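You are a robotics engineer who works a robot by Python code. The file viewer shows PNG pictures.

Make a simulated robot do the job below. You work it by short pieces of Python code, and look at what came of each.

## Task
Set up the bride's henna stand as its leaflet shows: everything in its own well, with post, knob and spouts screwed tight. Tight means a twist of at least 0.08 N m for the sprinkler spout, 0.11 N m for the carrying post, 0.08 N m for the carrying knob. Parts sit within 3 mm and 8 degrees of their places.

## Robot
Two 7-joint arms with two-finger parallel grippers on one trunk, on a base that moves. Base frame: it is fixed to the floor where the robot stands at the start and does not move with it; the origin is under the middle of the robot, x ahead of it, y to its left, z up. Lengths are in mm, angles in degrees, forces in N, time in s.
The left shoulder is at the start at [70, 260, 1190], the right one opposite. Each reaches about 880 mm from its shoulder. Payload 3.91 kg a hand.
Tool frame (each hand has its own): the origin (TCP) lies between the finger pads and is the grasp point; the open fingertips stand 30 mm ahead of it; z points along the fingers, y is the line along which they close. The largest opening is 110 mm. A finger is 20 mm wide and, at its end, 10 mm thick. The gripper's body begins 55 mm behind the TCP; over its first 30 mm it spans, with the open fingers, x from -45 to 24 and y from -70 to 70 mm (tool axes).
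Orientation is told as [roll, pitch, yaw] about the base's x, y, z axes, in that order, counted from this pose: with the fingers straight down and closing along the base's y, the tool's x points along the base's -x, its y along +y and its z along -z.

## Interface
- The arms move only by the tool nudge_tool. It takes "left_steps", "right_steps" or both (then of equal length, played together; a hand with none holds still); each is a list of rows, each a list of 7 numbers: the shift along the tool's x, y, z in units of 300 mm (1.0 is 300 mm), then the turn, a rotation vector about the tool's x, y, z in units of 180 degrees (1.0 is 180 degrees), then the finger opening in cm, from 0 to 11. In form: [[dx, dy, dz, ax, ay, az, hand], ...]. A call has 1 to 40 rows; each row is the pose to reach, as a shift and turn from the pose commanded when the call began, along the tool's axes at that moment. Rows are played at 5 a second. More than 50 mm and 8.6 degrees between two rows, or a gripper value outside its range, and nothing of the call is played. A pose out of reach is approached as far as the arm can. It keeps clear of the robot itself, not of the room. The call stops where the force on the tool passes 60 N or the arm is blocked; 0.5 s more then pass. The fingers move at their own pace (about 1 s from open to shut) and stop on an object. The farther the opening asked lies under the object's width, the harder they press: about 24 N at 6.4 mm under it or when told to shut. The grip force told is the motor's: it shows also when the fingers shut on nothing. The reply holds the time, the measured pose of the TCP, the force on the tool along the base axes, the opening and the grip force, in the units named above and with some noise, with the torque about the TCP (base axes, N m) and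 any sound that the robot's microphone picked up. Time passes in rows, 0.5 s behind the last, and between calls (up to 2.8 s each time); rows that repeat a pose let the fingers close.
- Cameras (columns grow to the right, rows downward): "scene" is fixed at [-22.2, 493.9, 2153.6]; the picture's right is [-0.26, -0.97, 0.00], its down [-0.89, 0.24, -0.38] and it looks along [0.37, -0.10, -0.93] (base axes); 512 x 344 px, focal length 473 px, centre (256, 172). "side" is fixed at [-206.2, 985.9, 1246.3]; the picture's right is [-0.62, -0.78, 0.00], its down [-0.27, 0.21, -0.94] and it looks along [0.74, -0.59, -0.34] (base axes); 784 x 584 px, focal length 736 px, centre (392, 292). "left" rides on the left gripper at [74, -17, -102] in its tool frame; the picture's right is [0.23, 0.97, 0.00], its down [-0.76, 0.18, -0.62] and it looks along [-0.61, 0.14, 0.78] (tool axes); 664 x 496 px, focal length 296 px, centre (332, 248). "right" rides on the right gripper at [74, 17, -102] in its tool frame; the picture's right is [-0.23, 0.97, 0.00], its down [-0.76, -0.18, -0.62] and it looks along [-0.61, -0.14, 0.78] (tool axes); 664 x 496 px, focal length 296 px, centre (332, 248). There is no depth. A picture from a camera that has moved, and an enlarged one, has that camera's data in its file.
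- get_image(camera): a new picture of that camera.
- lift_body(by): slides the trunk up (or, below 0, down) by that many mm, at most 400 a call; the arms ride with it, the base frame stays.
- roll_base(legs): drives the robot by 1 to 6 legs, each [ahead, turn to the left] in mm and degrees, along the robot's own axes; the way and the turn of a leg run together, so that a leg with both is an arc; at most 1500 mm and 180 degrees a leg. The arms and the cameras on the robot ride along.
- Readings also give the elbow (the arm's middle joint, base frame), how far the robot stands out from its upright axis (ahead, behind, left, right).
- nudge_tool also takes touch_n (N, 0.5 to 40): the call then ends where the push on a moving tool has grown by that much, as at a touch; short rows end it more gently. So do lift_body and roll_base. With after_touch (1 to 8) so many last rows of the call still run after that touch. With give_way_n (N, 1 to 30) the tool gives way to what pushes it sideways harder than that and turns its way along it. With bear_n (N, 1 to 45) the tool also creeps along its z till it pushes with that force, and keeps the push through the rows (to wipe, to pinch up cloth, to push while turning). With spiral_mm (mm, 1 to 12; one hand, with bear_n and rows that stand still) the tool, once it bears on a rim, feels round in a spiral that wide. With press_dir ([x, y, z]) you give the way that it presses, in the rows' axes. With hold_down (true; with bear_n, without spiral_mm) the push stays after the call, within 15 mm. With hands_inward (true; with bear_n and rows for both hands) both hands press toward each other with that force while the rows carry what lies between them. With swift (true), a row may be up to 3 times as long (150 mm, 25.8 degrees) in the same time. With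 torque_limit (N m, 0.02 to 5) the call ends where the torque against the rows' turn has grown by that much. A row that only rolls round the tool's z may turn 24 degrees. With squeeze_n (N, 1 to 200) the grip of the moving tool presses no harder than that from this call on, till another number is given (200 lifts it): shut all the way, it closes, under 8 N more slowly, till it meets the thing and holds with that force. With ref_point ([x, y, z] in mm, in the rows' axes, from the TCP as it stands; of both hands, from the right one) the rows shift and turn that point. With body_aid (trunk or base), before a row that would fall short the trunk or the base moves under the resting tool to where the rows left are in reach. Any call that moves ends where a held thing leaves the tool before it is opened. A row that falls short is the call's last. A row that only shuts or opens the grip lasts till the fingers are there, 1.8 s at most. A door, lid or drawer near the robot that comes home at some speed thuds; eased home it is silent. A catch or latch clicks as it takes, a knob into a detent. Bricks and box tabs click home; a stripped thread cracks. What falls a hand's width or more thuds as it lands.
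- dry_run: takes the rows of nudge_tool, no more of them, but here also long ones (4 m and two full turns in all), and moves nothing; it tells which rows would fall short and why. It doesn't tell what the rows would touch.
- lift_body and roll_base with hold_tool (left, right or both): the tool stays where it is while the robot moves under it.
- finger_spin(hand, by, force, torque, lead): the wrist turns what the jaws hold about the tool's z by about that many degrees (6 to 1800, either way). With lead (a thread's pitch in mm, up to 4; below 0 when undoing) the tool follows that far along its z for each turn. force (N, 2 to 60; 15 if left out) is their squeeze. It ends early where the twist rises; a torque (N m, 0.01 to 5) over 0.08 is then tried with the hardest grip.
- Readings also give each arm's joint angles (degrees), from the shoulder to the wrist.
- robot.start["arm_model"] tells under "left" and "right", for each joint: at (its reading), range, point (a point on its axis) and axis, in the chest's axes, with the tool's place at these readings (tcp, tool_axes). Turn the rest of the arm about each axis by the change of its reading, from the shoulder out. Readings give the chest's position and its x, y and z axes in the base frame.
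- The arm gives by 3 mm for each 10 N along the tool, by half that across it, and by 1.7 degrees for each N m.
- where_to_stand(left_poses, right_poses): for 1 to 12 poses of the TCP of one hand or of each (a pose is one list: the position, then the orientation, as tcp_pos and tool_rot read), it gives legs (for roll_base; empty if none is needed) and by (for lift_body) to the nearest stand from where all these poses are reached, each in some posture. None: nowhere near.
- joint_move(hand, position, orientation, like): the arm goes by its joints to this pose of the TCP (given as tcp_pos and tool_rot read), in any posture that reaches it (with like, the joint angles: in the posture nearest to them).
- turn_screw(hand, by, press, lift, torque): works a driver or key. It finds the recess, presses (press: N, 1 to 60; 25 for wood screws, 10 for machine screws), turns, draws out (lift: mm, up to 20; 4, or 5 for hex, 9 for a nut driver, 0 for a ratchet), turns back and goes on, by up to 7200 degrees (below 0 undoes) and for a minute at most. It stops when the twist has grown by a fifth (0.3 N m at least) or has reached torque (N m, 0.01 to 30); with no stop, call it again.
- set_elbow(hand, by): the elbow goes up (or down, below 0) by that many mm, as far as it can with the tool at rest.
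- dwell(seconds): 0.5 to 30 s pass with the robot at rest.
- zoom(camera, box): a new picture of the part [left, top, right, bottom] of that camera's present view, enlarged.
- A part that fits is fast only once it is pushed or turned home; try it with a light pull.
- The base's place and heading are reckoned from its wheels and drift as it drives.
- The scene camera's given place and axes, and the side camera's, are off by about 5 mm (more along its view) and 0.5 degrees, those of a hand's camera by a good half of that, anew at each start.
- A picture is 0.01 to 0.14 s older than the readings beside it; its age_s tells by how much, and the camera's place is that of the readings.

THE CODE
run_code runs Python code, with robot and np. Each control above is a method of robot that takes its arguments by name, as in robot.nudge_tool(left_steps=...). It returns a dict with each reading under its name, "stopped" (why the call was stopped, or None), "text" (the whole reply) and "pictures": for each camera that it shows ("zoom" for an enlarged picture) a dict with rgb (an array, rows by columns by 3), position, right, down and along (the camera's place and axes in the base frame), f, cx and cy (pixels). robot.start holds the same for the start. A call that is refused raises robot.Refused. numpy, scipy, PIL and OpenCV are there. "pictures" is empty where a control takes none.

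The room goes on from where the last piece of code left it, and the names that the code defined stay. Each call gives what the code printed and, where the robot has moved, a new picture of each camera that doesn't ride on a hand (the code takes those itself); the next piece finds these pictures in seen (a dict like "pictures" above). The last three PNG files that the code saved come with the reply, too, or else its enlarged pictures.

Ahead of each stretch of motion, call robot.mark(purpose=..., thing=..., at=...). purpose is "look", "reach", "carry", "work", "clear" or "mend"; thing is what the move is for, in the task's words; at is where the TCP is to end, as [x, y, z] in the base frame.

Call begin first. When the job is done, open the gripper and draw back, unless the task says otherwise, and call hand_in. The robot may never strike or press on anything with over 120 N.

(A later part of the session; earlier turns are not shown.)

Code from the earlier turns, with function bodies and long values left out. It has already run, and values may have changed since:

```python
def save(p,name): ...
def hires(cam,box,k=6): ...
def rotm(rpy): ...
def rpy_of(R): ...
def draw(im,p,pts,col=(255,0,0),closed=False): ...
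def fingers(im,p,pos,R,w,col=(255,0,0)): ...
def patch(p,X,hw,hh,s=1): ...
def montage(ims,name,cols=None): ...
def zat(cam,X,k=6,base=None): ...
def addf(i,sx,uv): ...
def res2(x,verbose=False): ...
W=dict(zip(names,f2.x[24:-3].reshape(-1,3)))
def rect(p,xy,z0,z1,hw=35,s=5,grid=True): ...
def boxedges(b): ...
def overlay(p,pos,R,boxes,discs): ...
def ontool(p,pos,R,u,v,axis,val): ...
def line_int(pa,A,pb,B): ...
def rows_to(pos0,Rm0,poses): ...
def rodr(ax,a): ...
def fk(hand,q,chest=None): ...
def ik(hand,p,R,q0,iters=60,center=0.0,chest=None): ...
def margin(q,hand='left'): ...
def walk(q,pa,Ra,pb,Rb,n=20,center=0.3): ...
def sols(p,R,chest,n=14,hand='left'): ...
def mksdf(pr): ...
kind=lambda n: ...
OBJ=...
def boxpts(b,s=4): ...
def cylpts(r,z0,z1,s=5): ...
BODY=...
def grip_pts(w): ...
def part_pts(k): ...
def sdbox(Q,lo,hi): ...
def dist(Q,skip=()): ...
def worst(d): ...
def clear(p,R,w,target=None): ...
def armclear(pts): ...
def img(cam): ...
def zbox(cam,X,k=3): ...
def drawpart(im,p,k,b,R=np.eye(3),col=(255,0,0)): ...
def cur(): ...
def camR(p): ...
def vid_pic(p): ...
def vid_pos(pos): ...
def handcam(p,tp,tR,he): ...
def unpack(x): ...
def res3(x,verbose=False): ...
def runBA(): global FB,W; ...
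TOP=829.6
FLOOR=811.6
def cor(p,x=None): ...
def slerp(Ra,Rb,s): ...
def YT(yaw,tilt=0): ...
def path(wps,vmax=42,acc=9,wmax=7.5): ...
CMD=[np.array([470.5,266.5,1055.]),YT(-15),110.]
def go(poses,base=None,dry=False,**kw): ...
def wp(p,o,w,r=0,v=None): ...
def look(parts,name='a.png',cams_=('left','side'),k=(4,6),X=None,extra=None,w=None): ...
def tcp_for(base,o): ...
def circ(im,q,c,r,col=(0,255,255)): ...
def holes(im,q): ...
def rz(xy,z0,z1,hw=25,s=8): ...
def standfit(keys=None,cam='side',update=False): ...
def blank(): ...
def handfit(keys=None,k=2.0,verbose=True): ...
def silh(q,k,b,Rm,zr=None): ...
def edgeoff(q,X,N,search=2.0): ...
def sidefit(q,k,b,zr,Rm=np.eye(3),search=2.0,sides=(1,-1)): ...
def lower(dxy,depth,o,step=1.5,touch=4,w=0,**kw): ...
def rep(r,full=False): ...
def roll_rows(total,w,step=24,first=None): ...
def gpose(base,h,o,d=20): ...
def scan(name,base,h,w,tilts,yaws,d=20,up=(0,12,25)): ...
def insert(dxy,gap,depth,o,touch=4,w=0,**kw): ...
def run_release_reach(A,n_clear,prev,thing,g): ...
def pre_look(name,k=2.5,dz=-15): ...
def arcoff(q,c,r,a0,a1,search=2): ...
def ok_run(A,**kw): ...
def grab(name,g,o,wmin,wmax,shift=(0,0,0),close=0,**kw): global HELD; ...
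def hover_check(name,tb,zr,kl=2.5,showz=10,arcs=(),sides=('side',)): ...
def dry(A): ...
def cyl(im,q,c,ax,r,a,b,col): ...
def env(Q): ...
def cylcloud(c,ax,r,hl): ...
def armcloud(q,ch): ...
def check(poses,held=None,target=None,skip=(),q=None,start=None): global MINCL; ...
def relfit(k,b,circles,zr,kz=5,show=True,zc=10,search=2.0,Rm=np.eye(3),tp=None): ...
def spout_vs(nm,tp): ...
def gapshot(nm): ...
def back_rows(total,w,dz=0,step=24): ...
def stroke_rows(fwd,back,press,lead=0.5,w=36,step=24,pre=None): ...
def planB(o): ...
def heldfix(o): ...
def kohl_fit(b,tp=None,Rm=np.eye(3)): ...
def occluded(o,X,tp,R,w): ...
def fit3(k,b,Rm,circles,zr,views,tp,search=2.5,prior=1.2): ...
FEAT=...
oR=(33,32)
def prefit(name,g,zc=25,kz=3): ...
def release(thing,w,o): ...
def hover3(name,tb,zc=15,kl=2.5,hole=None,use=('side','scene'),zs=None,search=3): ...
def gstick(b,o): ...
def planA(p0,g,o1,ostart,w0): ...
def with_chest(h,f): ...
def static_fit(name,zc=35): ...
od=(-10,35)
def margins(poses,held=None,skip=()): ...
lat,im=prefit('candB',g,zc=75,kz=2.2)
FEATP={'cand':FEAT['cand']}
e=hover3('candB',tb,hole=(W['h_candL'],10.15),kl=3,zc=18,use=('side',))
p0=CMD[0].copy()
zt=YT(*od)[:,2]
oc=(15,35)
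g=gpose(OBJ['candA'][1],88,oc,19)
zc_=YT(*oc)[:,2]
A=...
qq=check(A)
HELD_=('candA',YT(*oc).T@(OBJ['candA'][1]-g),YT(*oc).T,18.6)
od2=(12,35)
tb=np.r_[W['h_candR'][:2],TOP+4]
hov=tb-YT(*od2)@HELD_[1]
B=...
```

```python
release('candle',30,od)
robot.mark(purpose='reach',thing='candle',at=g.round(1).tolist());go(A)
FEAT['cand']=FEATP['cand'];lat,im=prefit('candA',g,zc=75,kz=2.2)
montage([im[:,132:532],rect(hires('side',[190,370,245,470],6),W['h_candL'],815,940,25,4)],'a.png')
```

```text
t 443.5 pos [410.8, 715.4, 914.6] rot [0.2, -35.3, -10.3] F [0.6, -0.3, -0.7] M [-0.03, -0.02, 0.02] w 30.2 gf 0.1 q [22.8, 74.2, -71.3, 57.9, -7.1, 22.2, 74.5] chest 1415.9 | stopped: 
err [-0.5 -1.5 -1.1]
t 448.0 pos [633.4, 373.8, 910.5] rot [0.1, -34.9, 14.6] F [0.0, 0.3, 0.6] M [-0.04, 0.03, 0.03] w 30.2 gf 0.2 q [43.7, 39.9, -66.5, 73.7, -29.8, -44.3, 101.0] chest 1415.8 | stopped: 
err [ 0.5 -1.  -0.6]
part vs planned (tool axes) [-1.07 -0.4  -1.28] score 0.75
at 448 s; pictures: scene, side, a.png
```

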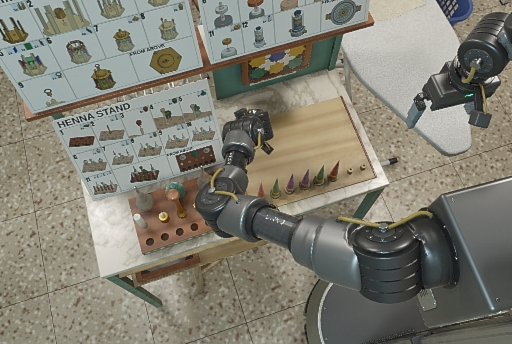

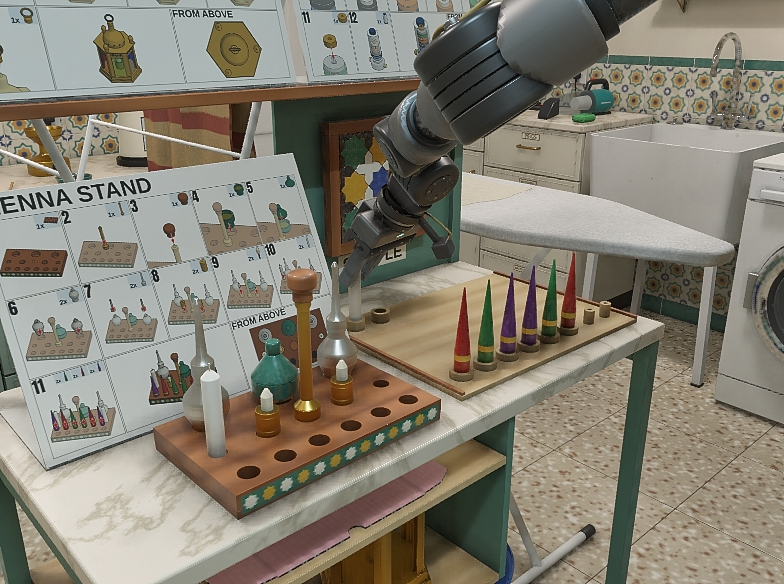

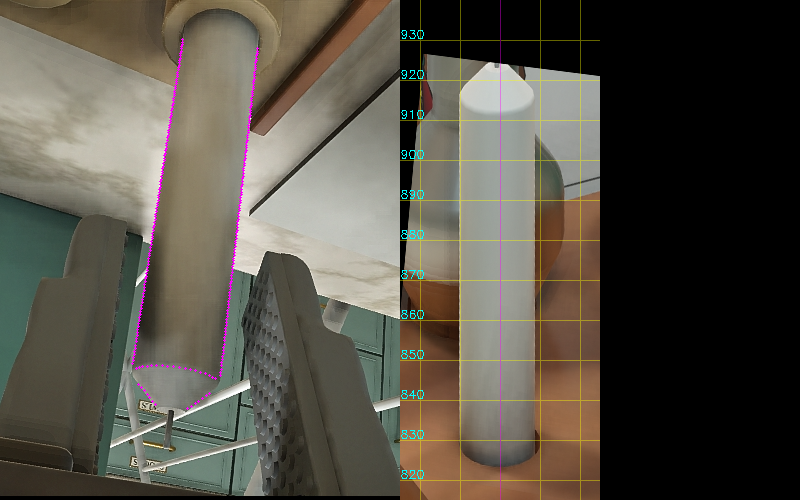

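```python
grab('candA',g,oc,15,20,shift=YT(*oc)[:,1]*lat+[0,0,0.5])
robot.mark(purpose='carry',thing='candle',at=(hov-[0,0,22]).round(1).tolist());go(B)
FEAT['cand']=([(8.6,0,75)],[(2,35)])
e=hover3('candA',tb,hole=(W['h_candR'],10.15),kl=3,zc=18,use=('side',))
```

```text
t 449.3 pos [633.5, 373.4, 910.6] rot [0.2, -35.0, 15.0] F [0.0, 0.3, 1.0] M [-0.02, 0.0, 0.0] w 18.0 gf 13.8 q [43.7, 39.7, -66.2, 73.6, -30.0, -44.5, 101.2] chest 1415.8 | stopped: 
err [ 0.5 -1.1 -1. ]
t 452.6 pos [429.2, 481.6, 935.8] rot [0.1, -35.1, 12.0] F [0.1, 0.1, -0.5] M [-0.02, 0.0, 0.05] w 18.0 gf 14.2 q [20.0, 71.7, -65.2, 108.2, -11.1, -42.5, 98.7] chest 1416.0 | stopped: 
err [ 0.  -2.5 -1.4]
true tcp [428.78 482.65 935.99] vs cmd [-0.41 -1.45 -1.18] ['c3', 'c4', 'c5', 'candR']
by hand [-0.27 -1.26 -1.16] fit [1.7  0.35 1.3 ] score 1.49 => error [ 1.43 -0.91  0.14]
at 453 s; pictures: scene, side, a.png
```

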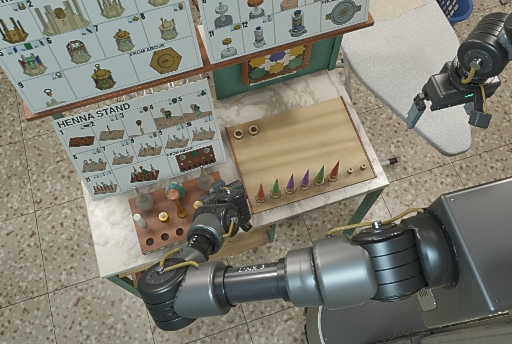

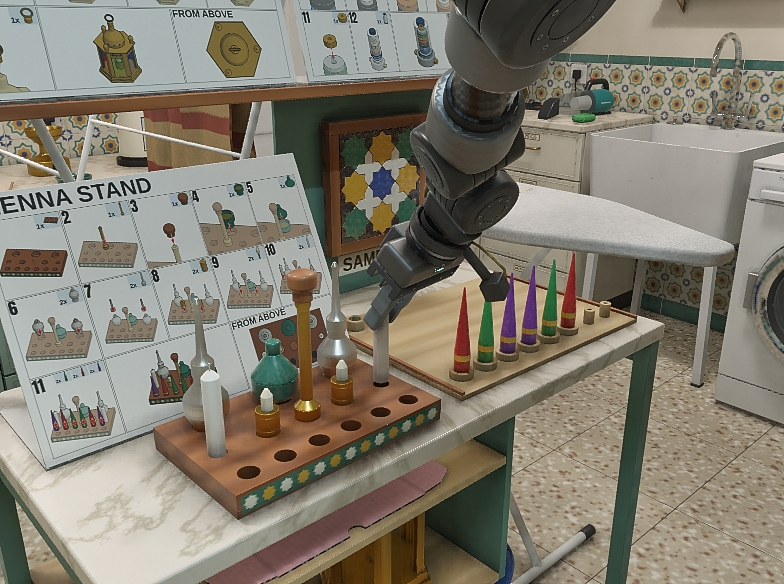

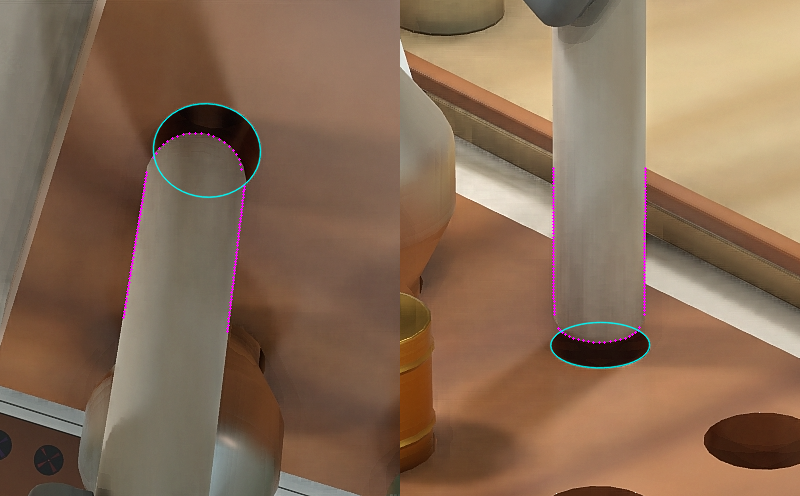

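```python
r=insert(-e[:2],4.2,18,od2)
OBJ['candA']=('cand',np.r_[W['h_candR'][:2],FLOOR])
TC=42
def gcone(b,o):return np.array(b,float)+[0,0,26]-YT(*o)@[4,0,30]
ot=(2.3,TC);oS=(4.5,TC)
for n in('red1','green1','pur1','pur2','green2','red2'):
    g=gcone(OBJ[n][1],ot);print(n,clear(g,YT(*ot),30,n))
ORDER=[('pur1','h_c1'),('red1','h_c2'),('green1','h_c3'),('green2','h_c4'),('red2','h_c5'),('pur2','h_c6')]
sav=dict(OBJ)
for n,h in ORDER:
    OBJ[n]=('cone',np.r_[W[h][:2],FLOOR]);g=gcone(OBJ[n][1],oS);print(h,clear(g,YT(*oS),29,n),clear(g+[0,0,25],YT(*oS),22,n))
OBJ.update(sav);blank()
```

```text
t 455.0 pos [427.4, 483.4, 915.0] rot [0.0, -35.0, 12.0] F [-0.4, -0.1, 0.0] M [-0.04, 0.05, 0.01] w 18.0 gf 13.8 q [18.4, 69.7, -65.9, 104.8, -7.4, -41.0, 95.8] chest 1416.0 | stopped: stopped in row 10 (left hand): the force on the tool changed by as much as was asked; the commanded pose now l
went down 22.2 of 22.2
red1 {'body': (25.7, 'green1'), 'fing': (7.7, 'green1'), 'own': 18.8}
green1 {'body': (25.2, 'red1'), 'fing': (7.2, 'red1'), 'own': 18.8}
pur1 {'body': (25.2, 'green1'), 'fing': (7.2, 'green1'), 'own': 18.8}
pur2 {'body': (25.2, 'pur1'), 'fing': (7.2, 'pur1'), 'own': 18.8}
green2 {'body': (25.7, 'pur2'), 'fing': (7.7, 'pur2'), 'own': 18.8}
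red2 {'body': (25.2, 'green2'), 'fing': (7.2, 'green2'), 'own': 18.8}
h_c1 {'body': (65.4, 'candB'), 'fing': (4.0, 'stand'), 'own': 18.8} {'body': (75.9, 'candB'), 'fing': (29.0, 'stand'), 'own': 29.0}
h_c2 {'body': (24.2, 'pur1'), 'fing': (4.0, 'stand'), 'own': 18.8} {'body': (32.9, 'pur1'), 'fing': (11.8, 'pur1'), 'own': 29.0}
h_c3 {'body': (24.2, 'red1'), 'fing': (4.0, 'stand'), 'own': 18.8} {'body': (32.9, 'red1'), 'fing': (11.8, 'red1'), 'own': 29.0}
h_c4 {'body': (24.2, 'green1'), 'fing': (4.0, 'stand'), 'own': 18.8} {'body': (32.9, 'green1'), 'fing': (11.8, 'green1'), 'own': 29.0}
h_c5 {'body': (24.2, 'green2'), 'fing': (4.0, 'stand'), 'own': 18.8} {'body': (32.9, 'green2'), 'fing': (11.8, 'green2'), 'own': 29.0}
h_c6 {'body': (24.2, 'red2'), 'fing': (4.0, 'stand'), 'own': 18.8} {'body': (32.9, 'red2'), 'fing': (11.8, 'red2'), 'own': 29.0}
at 455 s; pictures: scene, side, a.png
```

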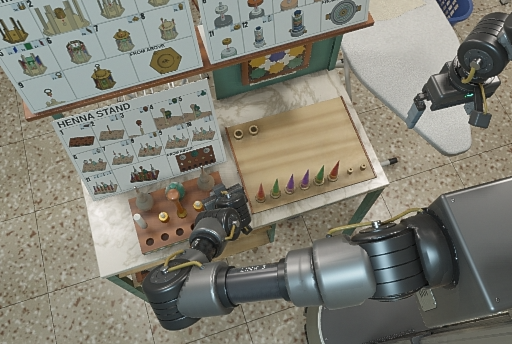

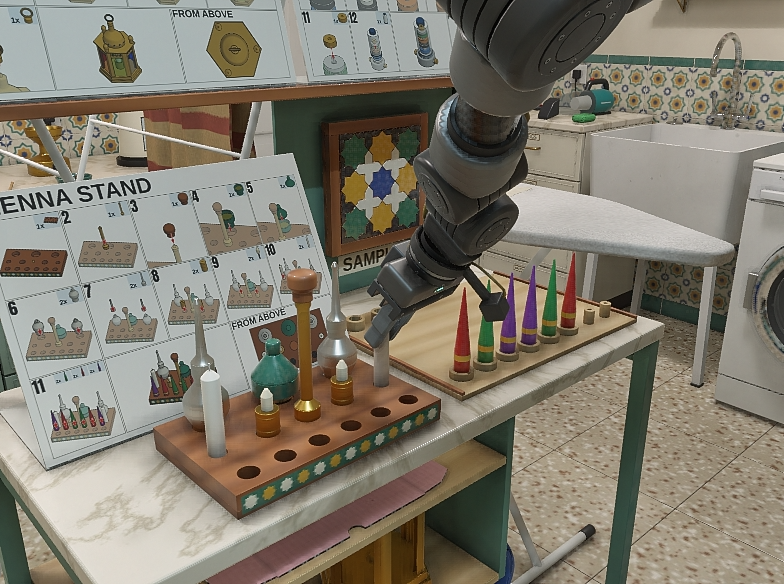

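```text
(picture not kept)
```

```python
def cone_plans(name,hole,ostart,w0,first=False):
    p0=CMD[0].copy();zs=YT(*ostart)[:,2];g=gcone(OBJ[name][1],ot);zt=YT(*ot)[:,2];xt=YT(ot[0])[:,0];xs=YT(ostart[0])[:,0]
    if first:ex=[wp(p0-zs*40+xs*22,ostart,w0,20,24)]
    else:ex=[wp(p0-zs*30+xs*30,ostart,w0,22,22)]
    A=path([wp(p0,ostart,w0)]+ex+[wp(g-zt*30+xt*34,ot,30,24,38),wp(g,ot,30,0,15)])
    H=(name,YT(*ot).T@(OBJ[name][1]-g),YT(*ot).T,21.6)
    tb=np.r_[W[hole][:2],TOP+4];hov=tb-YT(*oS)@H[1];xS=YT(oS[0])[:,0];SYv=YT(oS[0])[:,1]
    B=path([wp(g,ot,0),wp(g+[0,0,20],ot,0,6,14),wp(g+xt*46+[0,0,40],ot,0,22,24),wp(hov+xS*14-SYv*45+[0,0,20],oS,0,25,38),wp(hov+[0,0,13],oS,0,9,18),wp(hov,oS,0,0,9)])
    return A,B,g,H,tb,hov
A,B,g,HELD_,tb,hov=cone_plans('pur1','h_c1',od2,30,True)
qq=check(A);margins(A);check(B,held=HELD_,skip=('tray','ring_pur1'),q=qq,start=(g,YT(*ot),0));margins(B,HELD_,('tray','table','ring_pur1'))
print(dry(A),dry((A+B)[:40]));blank()
```

```text
14 rows; near: {'fing-candA': (5.2, 1), 'fing-pur1': (4.2, 13), 'fing-green1': (7.2, 13), 'fing-pur2': (7.7, 13)} ; joint margin 26 q end [  9.  42. -72. 105.  34. -53.  50.]
5(candA) 5(candA) 18(candA) 30 34 18(red1) 25 31 32 26 14(pur1) 6(pur1) 4(pur1) 4(pur1)
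19 rows; near: {'fing-green1': (11.4, 0), 'fing-pur2': (11.4, 0), 'held-stand': (4.0, 18)} ; joint margin 27 q end [  5.  75. -71.  68.  19.   6.  91.]
12(green1) 14(green1) 18(green1) 29 26 29 30 37 21(stand) 21(stand) 22(stand) 22(stand) 23(stand) 24(stand) 23(stand) 20(stand) 18(stand) 9(stand) 4(stand)
dry: every row is in reach
dry: every row is in reach
True True
at 455 s; pictures: scene, side, a.png
```

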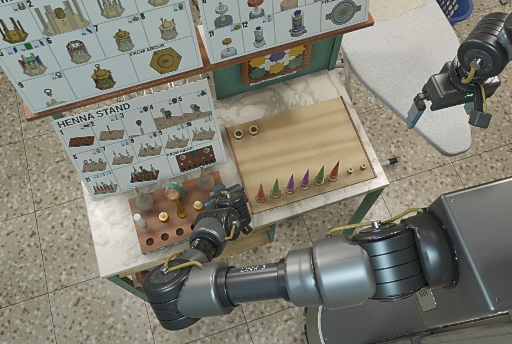

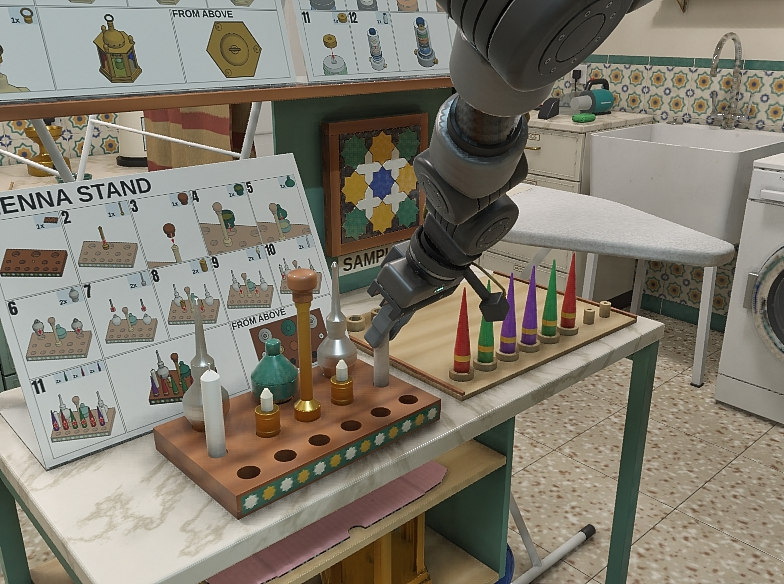

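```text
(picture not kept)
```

```python
def cone_plans(name,hole,ostart,w0,first=False):
    p0=CMD[0].copy();zs=YT(*ostart)[:,2];g=gcone(OBJ[name][1],ot);zt=YT(*ot)[:,2];xt=YT(ot[0])[:,0];xs=YT(ostart[0])[:,0]
    if first:ex=[wp(p0-zs*40+xs*30,ostart,w0,20,24)]
    else:ex=[wp(p0-zs*32+xs*34,ostart,w0,22,22)]
    A=path([wp(p0,ostart,w0)]+ex+[wp(g-zt*34+xt*42,ot,32,26,38),wp(g,ot,32,0,14)])
    H=(name,YT(*ot).T@(OBJ[name][1]-g),YT(*ot).T,21.6)
    tb=np.r_[W[hole][:2],TOP+4];hov=tb-YT(*oS)@H[1];xS=YT(oS[0])[:,0];SYv=YT(oS[0])[:,1]
    B=path([wp(g,ot,0),wp(g+[0,0,20],ot,0,6,14),wp(g+xt*48+[0,0,40],ot,0,22,24),wp(hov+xS*14-SYv*40+[0,0,20],oS,0,22,38),wp(hov+[0,0,13],oS,0,9,16),wp(hov,oS,0,0,9)])
    return A,B,g,H,tb,hov
CONE_PRE=([(10.85,25.3,70),(10.85,33.7,70)],[(11,33),(36,110)]);CONE_HOV=([(10.3,0,70),(10.85,25.3,70),(10.85,33.7,70)],[(2,33),(36,70)])
A,B,g,HELD_,tb,hov=cone_plans('pur1','h_c1',od2,30,True);margins(A)
release('candle',30,od2)
robot.mark(purpose='reach',thing='purple henna cone',at=g.round(1).tolist());go(A)
FEAT['cone']=CONE_PRE;lat,im=prefit('pur1',g,zc=35,kz=2.2)
montage([im,rect(hires('side',[355,275,410,400],6),W['h_candR'],815,940,25,4)],'a.png')
```

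```text
5(candA) 6(candA) 18(candA) 36 44 27 35 38 42 38 25(pur1) 14(pur1) 6(pur1) 5(pur1) 5(pur1)
t 455.8 pos [427.4, 483.7, 914.7] rot [0.0, -35.1, 12.0] F [0.3, -0.1, 0.0] M [0.01, -0.01, 0.0] w 29.9 gf 0.0 q [18.3, 69.6, -65.9, 104.7, -7.3, -41.0, 95.7] chest 1416.0 | stopped: 
err [-0.3 -0.8 -0.3]
t 459.1 pos [410.6, 269.5, 857.4] rot [0.3, -42.2, 2.3] F [-0.4, 0.4, -0.1] M [-0.01, 0.0, -0.02] w 32.4 gf 0.1 q [9.5, 42.0, -72.2, 104.4, 35.0, -52.8, 49.3] chest 1416.4 | stopped: 
err [-0.5 -1.6 -1.1]
part vs planned (tool axes) [-1.31  0.24 -0.39] score 0.78
at 459 s; pictures: scene, side, a.png
```

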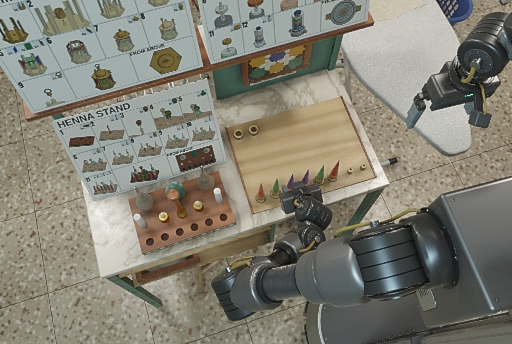

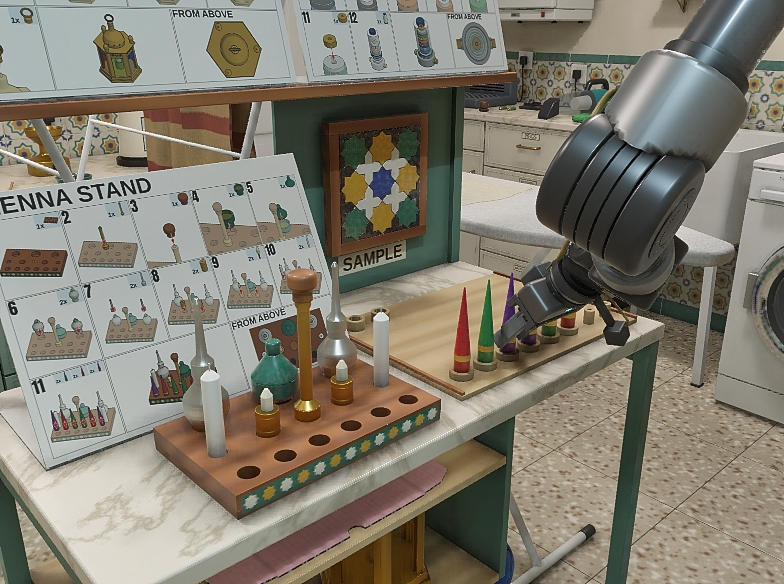

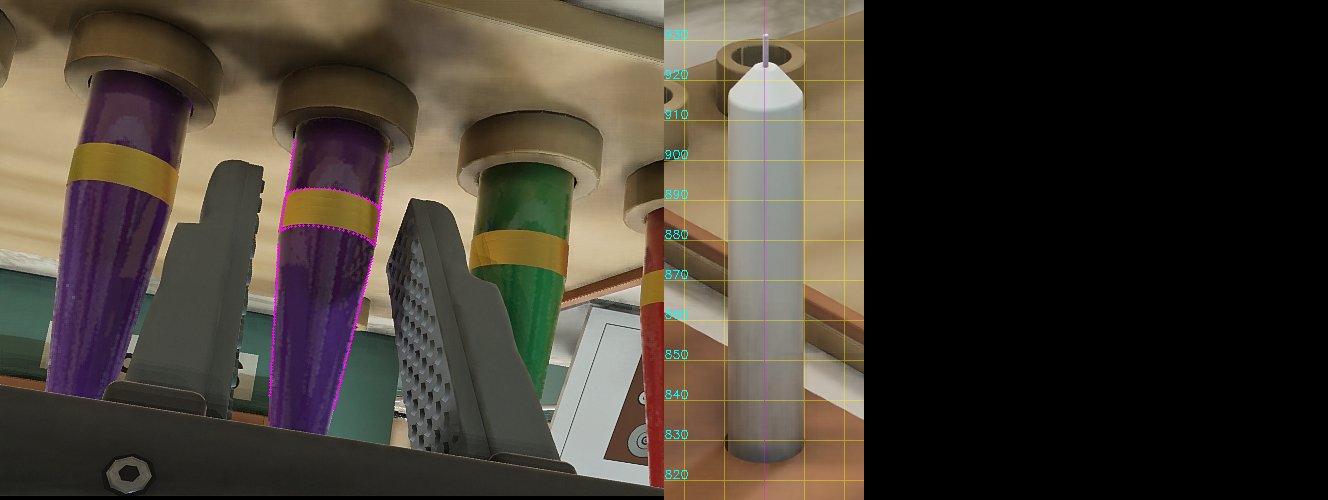

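```python
grab('pur1',g,ot,18,23,shift=YT(*ot)[:,1]*lat+[0.3,0,0.7],squeeze_n=12)
robot.mark(purpose='carry',thing='purple henna cone',at=(hov-[0,0,22]).round(1).tolist());go(B)
FEAT['cone']=CONE_HOV
e=hover3('pur1',tb,hole=(W['h_c1'],11.65),kl=2.5,zc=22,use=('side',))
```

```text
t 460.2 pos [410.8, 269.8, 857.5] rot [0.3, -42.0, 2.3] F [0.4, -0.4, 0.4] M [0.02, 0.0, 0.03] w 20.9 gf 10.5 q [9.5, 42.1, -72.1, 104.4, 34.6, -52.7, 49.5] chest 1416.4 | stopped: 
err [-0.6 -1.5 -1.7]
t 464.4 pos [354.4, 703.0, 884.6] rot [0.0, -41.8, 4.5] F [0.1, 0.5, -0.3] M [0.01, -0.01, -0.01] w 20.5 gf 10.1 q [6.2, 75.5, -72.5, 68.2, 18.9, 5.9, 91.8] chest 1414.2 | stopped: 
err [ 0.5 -1.3  0. ]
true tcp [353.82 703.67 884.21] vs cmd [-0.12 -0.65 -0.36] ['c2', 'c3', 'c4']
by hand [-0.3  -0.67 -0.42] fit [1.   0.   1.25] score 1.47 => error [ 0.7  -0.67  0.83]
at 464 s; pictures: scene, side, a.png
```

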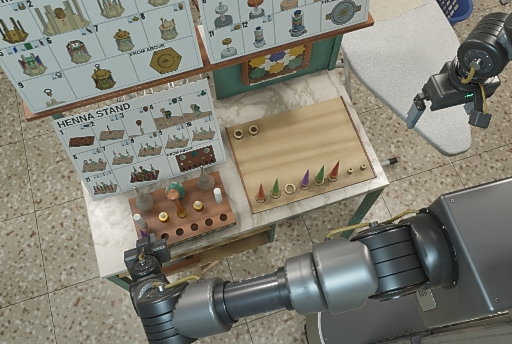

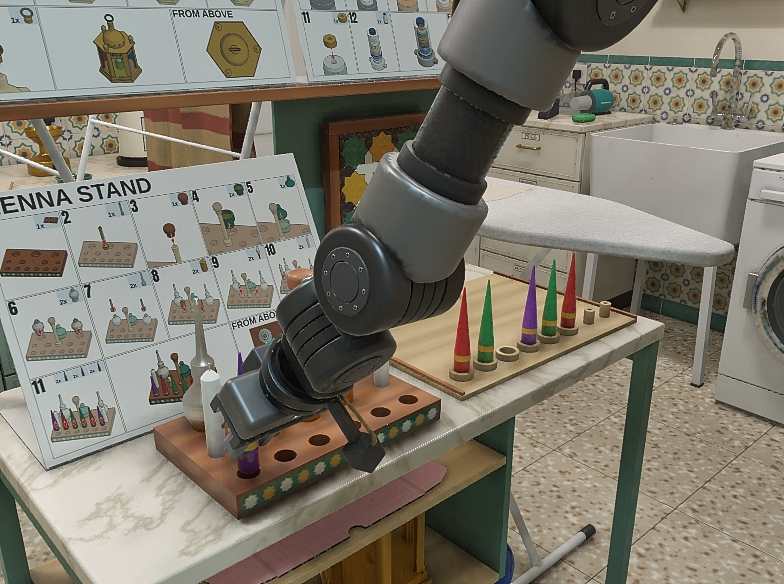

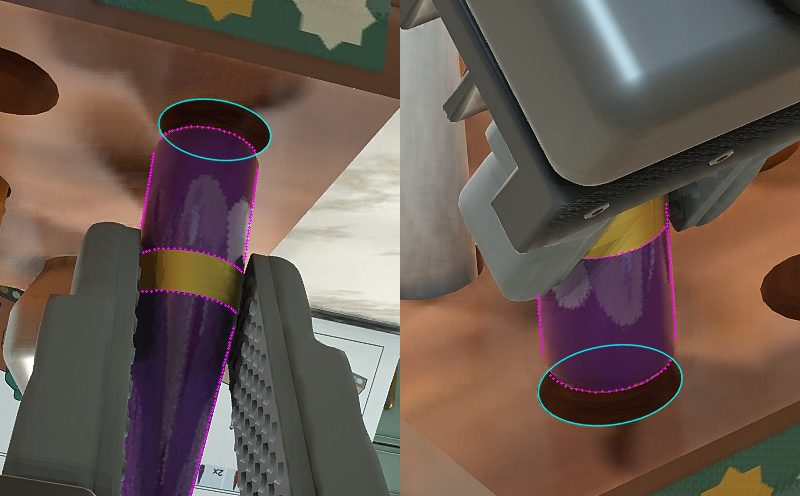

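```python
COL={'pur':'purple','red':'red','gre':'green'}
def thing(n):return COL[n[:3]]+' henna cone'
def seat(name,hole,e):
    assert np.abs(e[:2]).max()<2.6
    z0=CMD[0][2];r=insert(-e[:2],4+e[2],18,oS,touch=3)
    down=z0-cur()[0][2];assert down>4+e[2]+18-2.6,down
    OBJ[name]=('cone',np.r_[W[hole][:2],FLOOR])
def fetch(prev,name,hole):
    global HELD_,tb,hov,g,A,B
    A,B,g,HELD_,tb,hov=cone_plans(name,hole,oS,30)
    qq=check(A);assert MINCL>3
    check(B,held=HELD_,skip=('tray','ring_'+name),q=qq,start=(g,YT(*ot),0));assert MINCL>3
    assert dry(A) and dry((A[1::2]+B)[:40])
    release(thing(prev),30,oS)
    robot.mark(purpose='reach',thing=thing(name),at=g.round(1).tolist());go(A)
    FEAT['cone']=CONE_PRE;b=OBJ[name][1];p,R=cur();ql=cor(zat('left',b+[0,0,35],2.2))
    d,ims,s=fit3('cone',b,np.eye(3),*CONE_PRE,[ql],p,search=3);dd=(b+d-p)-(b-g);print('offset',dd.round(2),s);save(dict(rgb=ims[0][:,132:532]),'b.png');assert s>0.65 and np.abs(dd).max()<3.5
    yt=R[:,1];grab(name,g,ot,18,23,shift=yt*(dd@yt)+[0.4*dd[0],0,0.7*dd[2]])
    robot.mark(purpose='carry',thing=thing(name),at=(hov-[0,0,22]).round(1).tolist());go(B)
    FEAT['cone']=CONE_HOV
    return hover3(name,tb,hole=(W[hole],11.65),kl=2.5,zc=22,use=('side',))
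seat('pur1','h_c1',e)
e=fetch('pur1','red1','h_c2')
```

```text
t 466.9 pos [354.0, 704.4, 862.8] rot [0.0, -41.8, 4.6] F [0.7, 0.4, 0.6] M [0.01, -0.05, 0.0] w 20.5 gf 10.7 q [6.2, 71.5, -72.1, 62.5, 18.9, 8.1, 91.1] chest 1414.1 | stopped: stopped in row 10 (left hand): the force on the tool changed by as much as was asked; the commanded pose now l
went down 21.8 of 22.827209889320898
18 rows; near: {'fing-stand': (6.8, 0), 'fing-pur1': (3.7, 0), 'fing-red1': (5.2, 17), 'fing-green1': (6.7, 17)} ; joint margin 31 q end [  9.  54. -70. 104.  23. -43.  64.]
16 rows; near: {'fing-green1': (11.4, 0), 'held-stand': (4.0, 15), 'fing-pur1': (11.5, 15)} ; joint margin 30 q end [  4.  76. -70.  78.  19.  -2.  89.]
dry: every row is in reach
dry: every row is in reach
t 467.5 pos [353.0, 704.5, 860.9] rot [0.0, -41.8, 4.6] F [-0.2, 0.4, 0.4] M [0.0, -0.04, 0.03] w 29.4 gf 0.1 q [6.0, 71.4, -72.0, 62.4, 19.1, 8.2, 91.2] chest 1414.1 | stopped: 
err [-0.5 -0.3 -1.9]
t 471.6 pos [407.2, 362.3, 857.3] rot [0.1, -42.1, 2.3] F [-0.6, 0.6, -0.1] M [-0.01, -0.04, -0.02] w 31.5 gf 0.1 q [9.3, 54.1, -70.6, 103.0, 23.4, -43.3, 64.0] chest 1415.5 | stopped: 
err [-0.1 -0.7 -1.2]
offset [0.52 0.49 1.77] 0.82
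t 473.2 pos [407.8, 362.7, 857.9] rot [0.0, -42.1, 2.3] F [-0.1, -0.2, 0.0] M [-0.03, 0.02, 0.01] w 20.3 gf 10.8 q [9.3, 54.2, -70.5, 103.3, 23.2, -43.3, 64.1] chest 1415.5 | stopped: 
err [ 0.3 -0.8 -1.8]
t 476.6 pos [357.8, 661.8, 885.5] rot [0.5, -42.1, 4.1] F [-0.9, 0.2, -0.1] M [-0.02, 0.01, 0.02] w 20.3 gf 11.5 q [2.5, 76.0, -68.0, 77.5, 18.4, -2.1, 87.9] chest 1416.0 | stopped: 
err [0.5 1.3 0.9]
true tcp [357.   661.39 885.55] vs cmd [-0.27  0.93  0.98] ['c3', 'c4', 'c5']
by hand [-0.21  1.24  1.01] fit [0.25 0.25 0.25] score 1.56 => error [0.04 1.49 1.26]
at 477 s; pictures: scene, side, b.png, a.png
```

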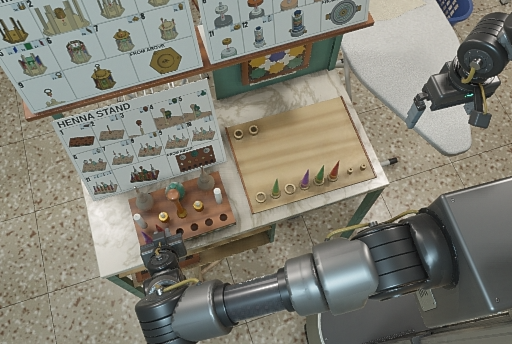

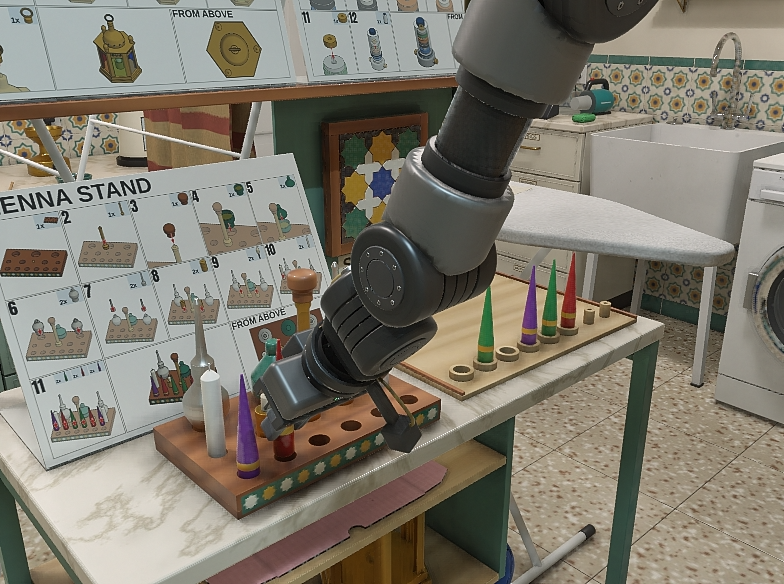

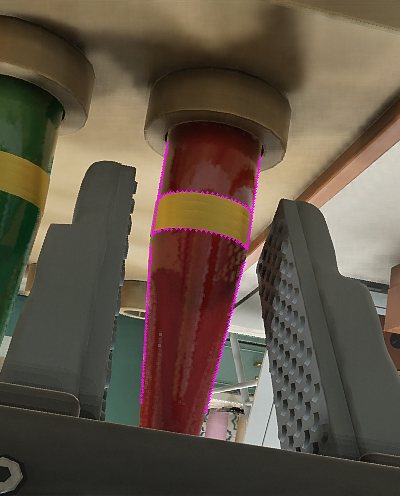

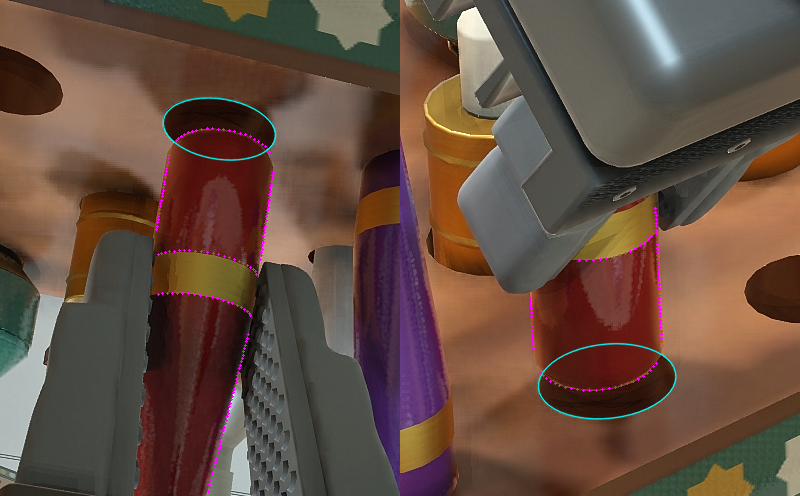

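```python
seat('red1','h_c2',e)
e=fetch('red1','green1','h_c3')
```

```text
t 479.0 pos [357.9, 659.5, 862.7] rot [0.0, -42.0, 4.5] F [0.7, 0.4, 0.0] M [0.06, 0.01, 0.0] w 20.3 gf 11.0 q [2.7, 72.5, -67.8, 72.9, 18.0, -0.2, 87.3] chest 1415.9 | stopped: stopped in row 9 (left hand): the force on the tool changed by as much as was asked; the commanded pose now li
went down 21.9 of 23.264702961747616
18 rows; near: {'fing-stand': (6.7, 0), 'fing-red1': (2.7, 0), 'fing-pur1': (8.7, 0), 'fing-green1': (5.2, 17)} ; joint margin 29 q end [  7.  48. -67. 105.  27. -48.  56.]
Traceback (most recent call last):
  File "code118", line 3, in <module>
    e=fetch('red1','green1','h_c3')
  File "code117", line 12, in fetch
    qq=check(A);assert MINCL>3
                       ^^^^^^^
AssertionError
at 479 s; pictures: scene, side
```

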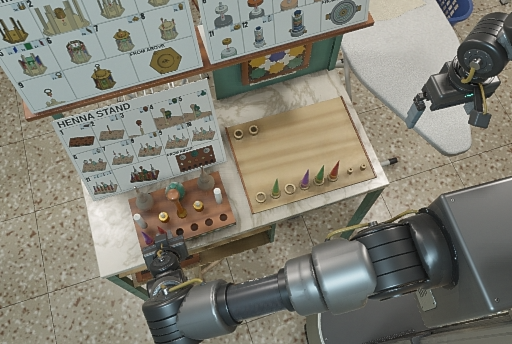

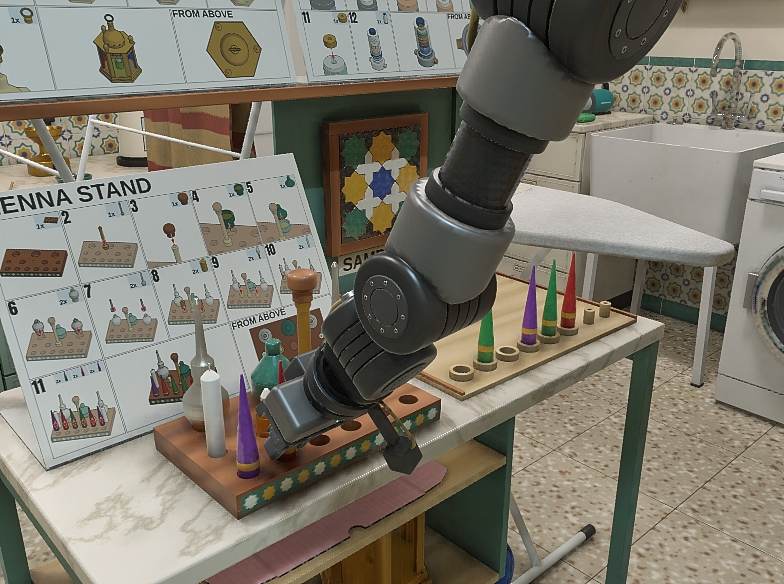

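```python
def rebase():
    tp=handfit();CMD[0][:2]=(tp[:2]+hov[:2])/2;CMD[0][2]=(CMD[0][2]+tp[2])/2
rebase()
e=fetch('red1','green1','h_c3')
```

```text
true tcp [357.81 659.77 862.41] vs cmd [ 0.38  0.64 -0.29] ['c3']
18 rows; near: {'fing-stand': (6.4, 0), 'fing-red1': (-9.8, 0), 'fing-green1': (5.2, 17)} ; joint margin 29 q end [  7.  48. -67. 105.  27. -48.  56.]
Traceback (most recent call last):
  File "code119", line 5, in <module>
    e=fetch('red1','green1','h_c3')
  File "code117", line 12, in fetch
    qq=check(A);assert MINCL>3
                       ^^^^^^^
AssertionError
at 479 s; pictures: 796_zoom.png, 797_zoom.png, 798_zoom.png
```

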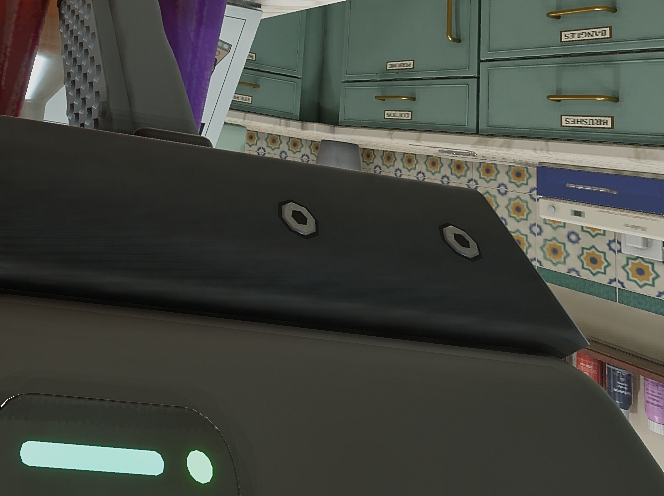

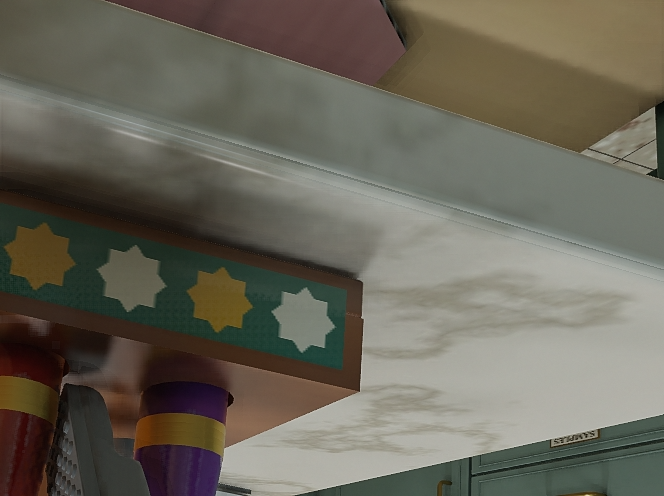

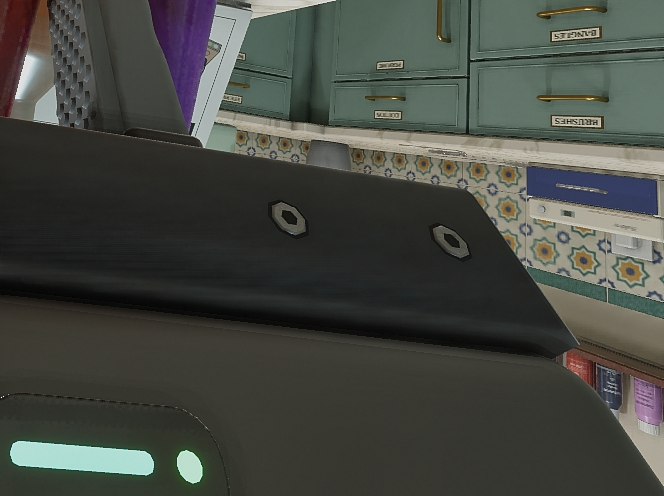

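```python
def rebase(hole):
    tp=handfit();nom=gcone(np.r_[W[hole][:2],FLOOR],oS);CMD[0][:2]=(tp[:2]+nom[:2])/2;CMD[0][2]=(cur()[0][2]+tp[2])/2;print('CMD',CMD[0].round(1))
    assert np.abs(CMD[0]-cur()[0]).max()<2.5
rebase('h_c2')
e=fetch('red1','green1','h_c3')
```

```text
true tcp [357.81 659.77 862.41] vs cmd [-1.41 21.57 -0.14] ['c3']
CMD [357.5 660.1 862.6]
18 rows; near: {'fing-stand': (6.5, 0), 'fing-red1': (3.7, 0), 'fing-pur1': (7.7, 0), 'fing-green1': (5.2, 17)} ; joint margin 29 q end [  7.  48. -67. 105.  27. -48.  56.]
16 rows; near: {'held-stand': (4.0, 15), 'fing-red1': (11.5, 15)} ; joint margin 28 q end [  1.  76. -66.  86.  18. -10.  85.]
dry: every row is in reach
dry: every row is in reach
t 479.6 pos [357.6, 658.8, 863.6] rot [0.0, -42.0, 4.5] F [-0.5, -0.5, 0.1] M [0.0, 0.01, 0.0] w 29.6 gf 0.0 q [2.7, 72.5, -67.7, 73.1, 18.1, -0.5, 87.3] chest 1416.0 | stopped: 
err [ 0.1 -1.3  1. ]
t 483.6 pos [408.7, 317.0, 857.0] rot [0.3, -42.0, 2.2] F [-0.6, -0.4, 0.0] M [-0.01, -0.02, 0.01] w 31.5 gf 0.2 q [6.4, 47.4, -66.5, 104.6, 27.2, -48.3, 54.9] chest 1415.8 | stopped: 
err [-0.5 -0.1 -1.5]
offset [0.48 0.72 1.07] 0.79
t 484.6 pos [408.6, 317.4, 857.5] rot [0.2, -42.1, 2.5] F [0.5, 0.0, 0.5] M [-0.01, -0.02, 0.01] w 20.7 gf 10.8 q [6.4, 47.6, -66.4, 104.7, 27.0, -48.2, 55.1] chest 1415.8 | stopped: 
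err [-0.8 -0.4 -1.7]
t 488.3 pos [360.4, 617.0, 886.7] rot [-0.1, -42.1, 4.7] F [0.4, 0.5, 0.0] M [0.0, 0.01, -0.03] w 20.7 gf 10.7 q [1.3, 75.8, -66.8, 85.6, 18.6, -9.6, 85.4] chest 1416.3 | stopped: 
err [-0.2  0.4  2.1]
true tcp [359.66 616.33 885.49] vs cmd [-0.96 -0.29  0.92] ['c3', 'c4', 'c5', 'c6']
by hand [-0.87 -0.31  0.95] fit [ 1.35 -0.2   0.4 ] score 1.53 => error [ 0.48 -0.51  1.35]
at 488 s; pictures: scene, side, b.png, a.png
```

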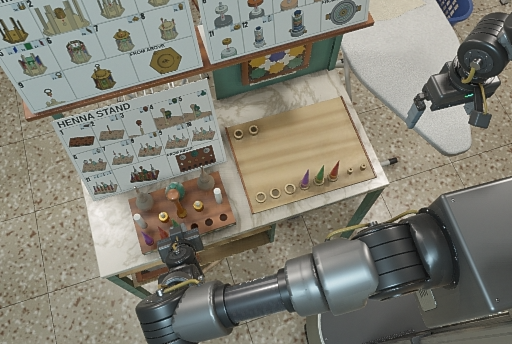

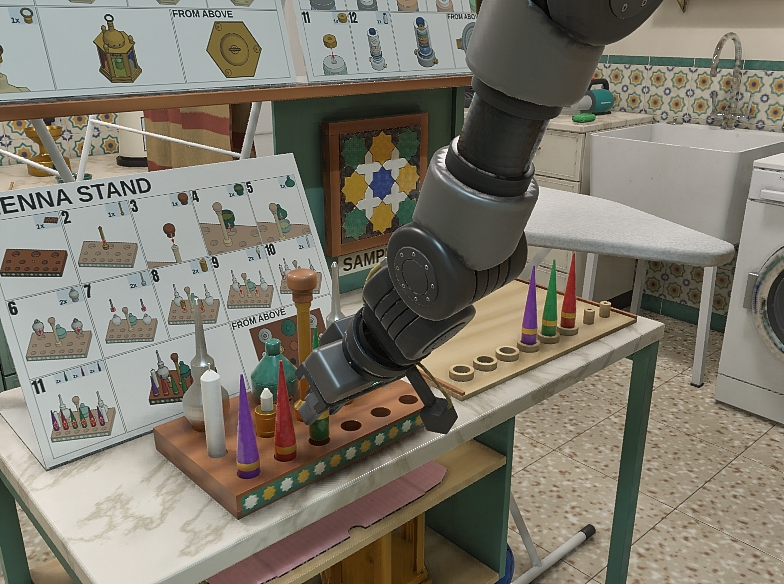

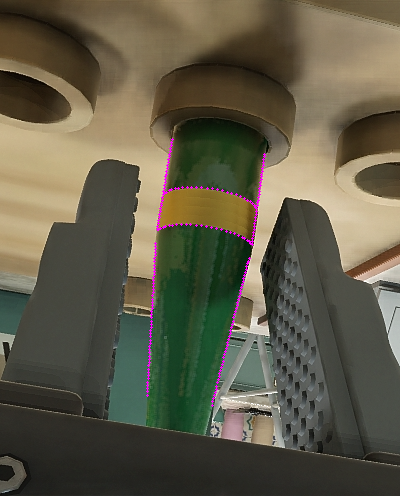

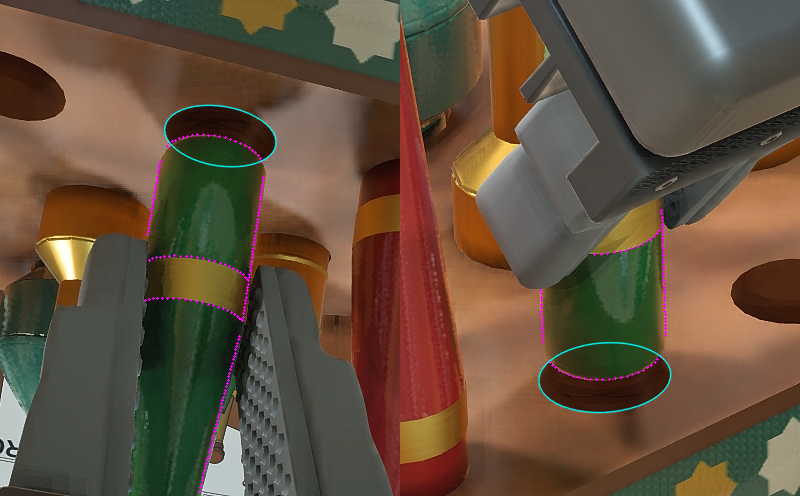

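```python
seat('green1','h_c3',e);rebase('h_c3')
e=fetch('green1','green2','h_c4')
```

```text
t 490.8 pos [360.3, 617.0, 863.4] rot [-0.2, -42.1, 4.7] F [1.1, -0.2, 0.8] M [-0.06, -0.01, -0.02] w 20.7 gf 10.8 q [1.5, 72.2, -66.7, 80.9, 18.6, -7.7, 84.5] chest 1416.2 | stopped: stopped in row 10 (left hand): the force on the tool changed by as much as was asked; the commanded pose now l
went down 21.2 of 23.35279763602159
true tcp [360.05 616.54 862.37] vs cmd [-0.14 -0.55 -1.03] ['c4', 'c5', 'c6']
CMD [360.3 616.6 862.9]
21 rows; near: {'fing-stand': (6.7, 0), 'fing-red1': (7.2, 0), 'fing-green1': (4.2, 0), 'fing-green2': (5.2, 20), 'fing-pur2': (6.7, 20), 'fing-red2': (6.7, 20)} ; joint margin 22 q end [  0.  23. -57. 101.  45. -53.  21.]
18 rows; near: {'fing-pur2': (11.4, 0), 'fing-red2': (11.4, 0), 'held-stand': (4.0, 17), 'fing-green1': (11.5, 17)} ; joint margin 24 q end [-12.  72. -47.  93.  13. -16.  78.]
dry: every row is in reach
dry: every row is in reach
t 491.3 pos [360.3, 617.3, 862.9] rot [-0.2, -42.1, 4.7] F [-0.8, 0.3, 0.0] M [0.0, 0.0, -0.01] w 29.5 gf 0.1 q [1.5, 72.1, -66.7, 80.8, 18.6, -7.6, 84.6] chest 1416.2 | stopped: 
err [-0.   0.7  0. ]
t 496.0 pos [413.9, 179.6, 857.8] rot [0.2, -41.9, 2.4] F [1.1, -0.2, 0.3] M [0.03, 0.04, 0.02] w 31.7 gf 0.0 q [4.9, 25.6, -66.0, 100.9, 47.2, -55.1, 27.2] chest 1416.6 | stopped: 
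err [-1.   0.4 -0.7]
offset [ 0.83 -0.2   1.82] 0.79
t 497.5 pos [415.1, 178.5, 858.9] rot [0.2, -41.9, 2.4] F [-0.4, 0.3, 0.4] M [0.01, -0.04, -0.01] w 20.3 gf 10.7 q [5.1, 25.6, -65.8, 101.0, 47.1, -55.4, 27.1] chest 1416.6 | stopped: 
err [-0.1 -0.4 -0.8]
t 501.4 pos [364.6, 572.3, 885.5] rot [0.1, -42.2, 4.4] F [-0.4, 0.2, -0.6] M [0.04, 0.04, 0.01] w 20.3 gf 11.0 q [1.9, 74.8, -67.1, 92.7, 19.1, -17.2, 82.3] chest 1416.4 | stopped: 
err [ 0.6 -0.5  0.9]
true tcp [364.44 572.75 886.3 ] vs cmd [ 0.45 -0.02  1.73] ['c4', 'c5', 'c6']
by hand [0.63 0.05 1.79] fit [ 0.   -0.4   0.75] score 1.53 => error [ 0.63 -0.35  2.54]
at 501 s; pictures: scene, side, b.png, a.png
```

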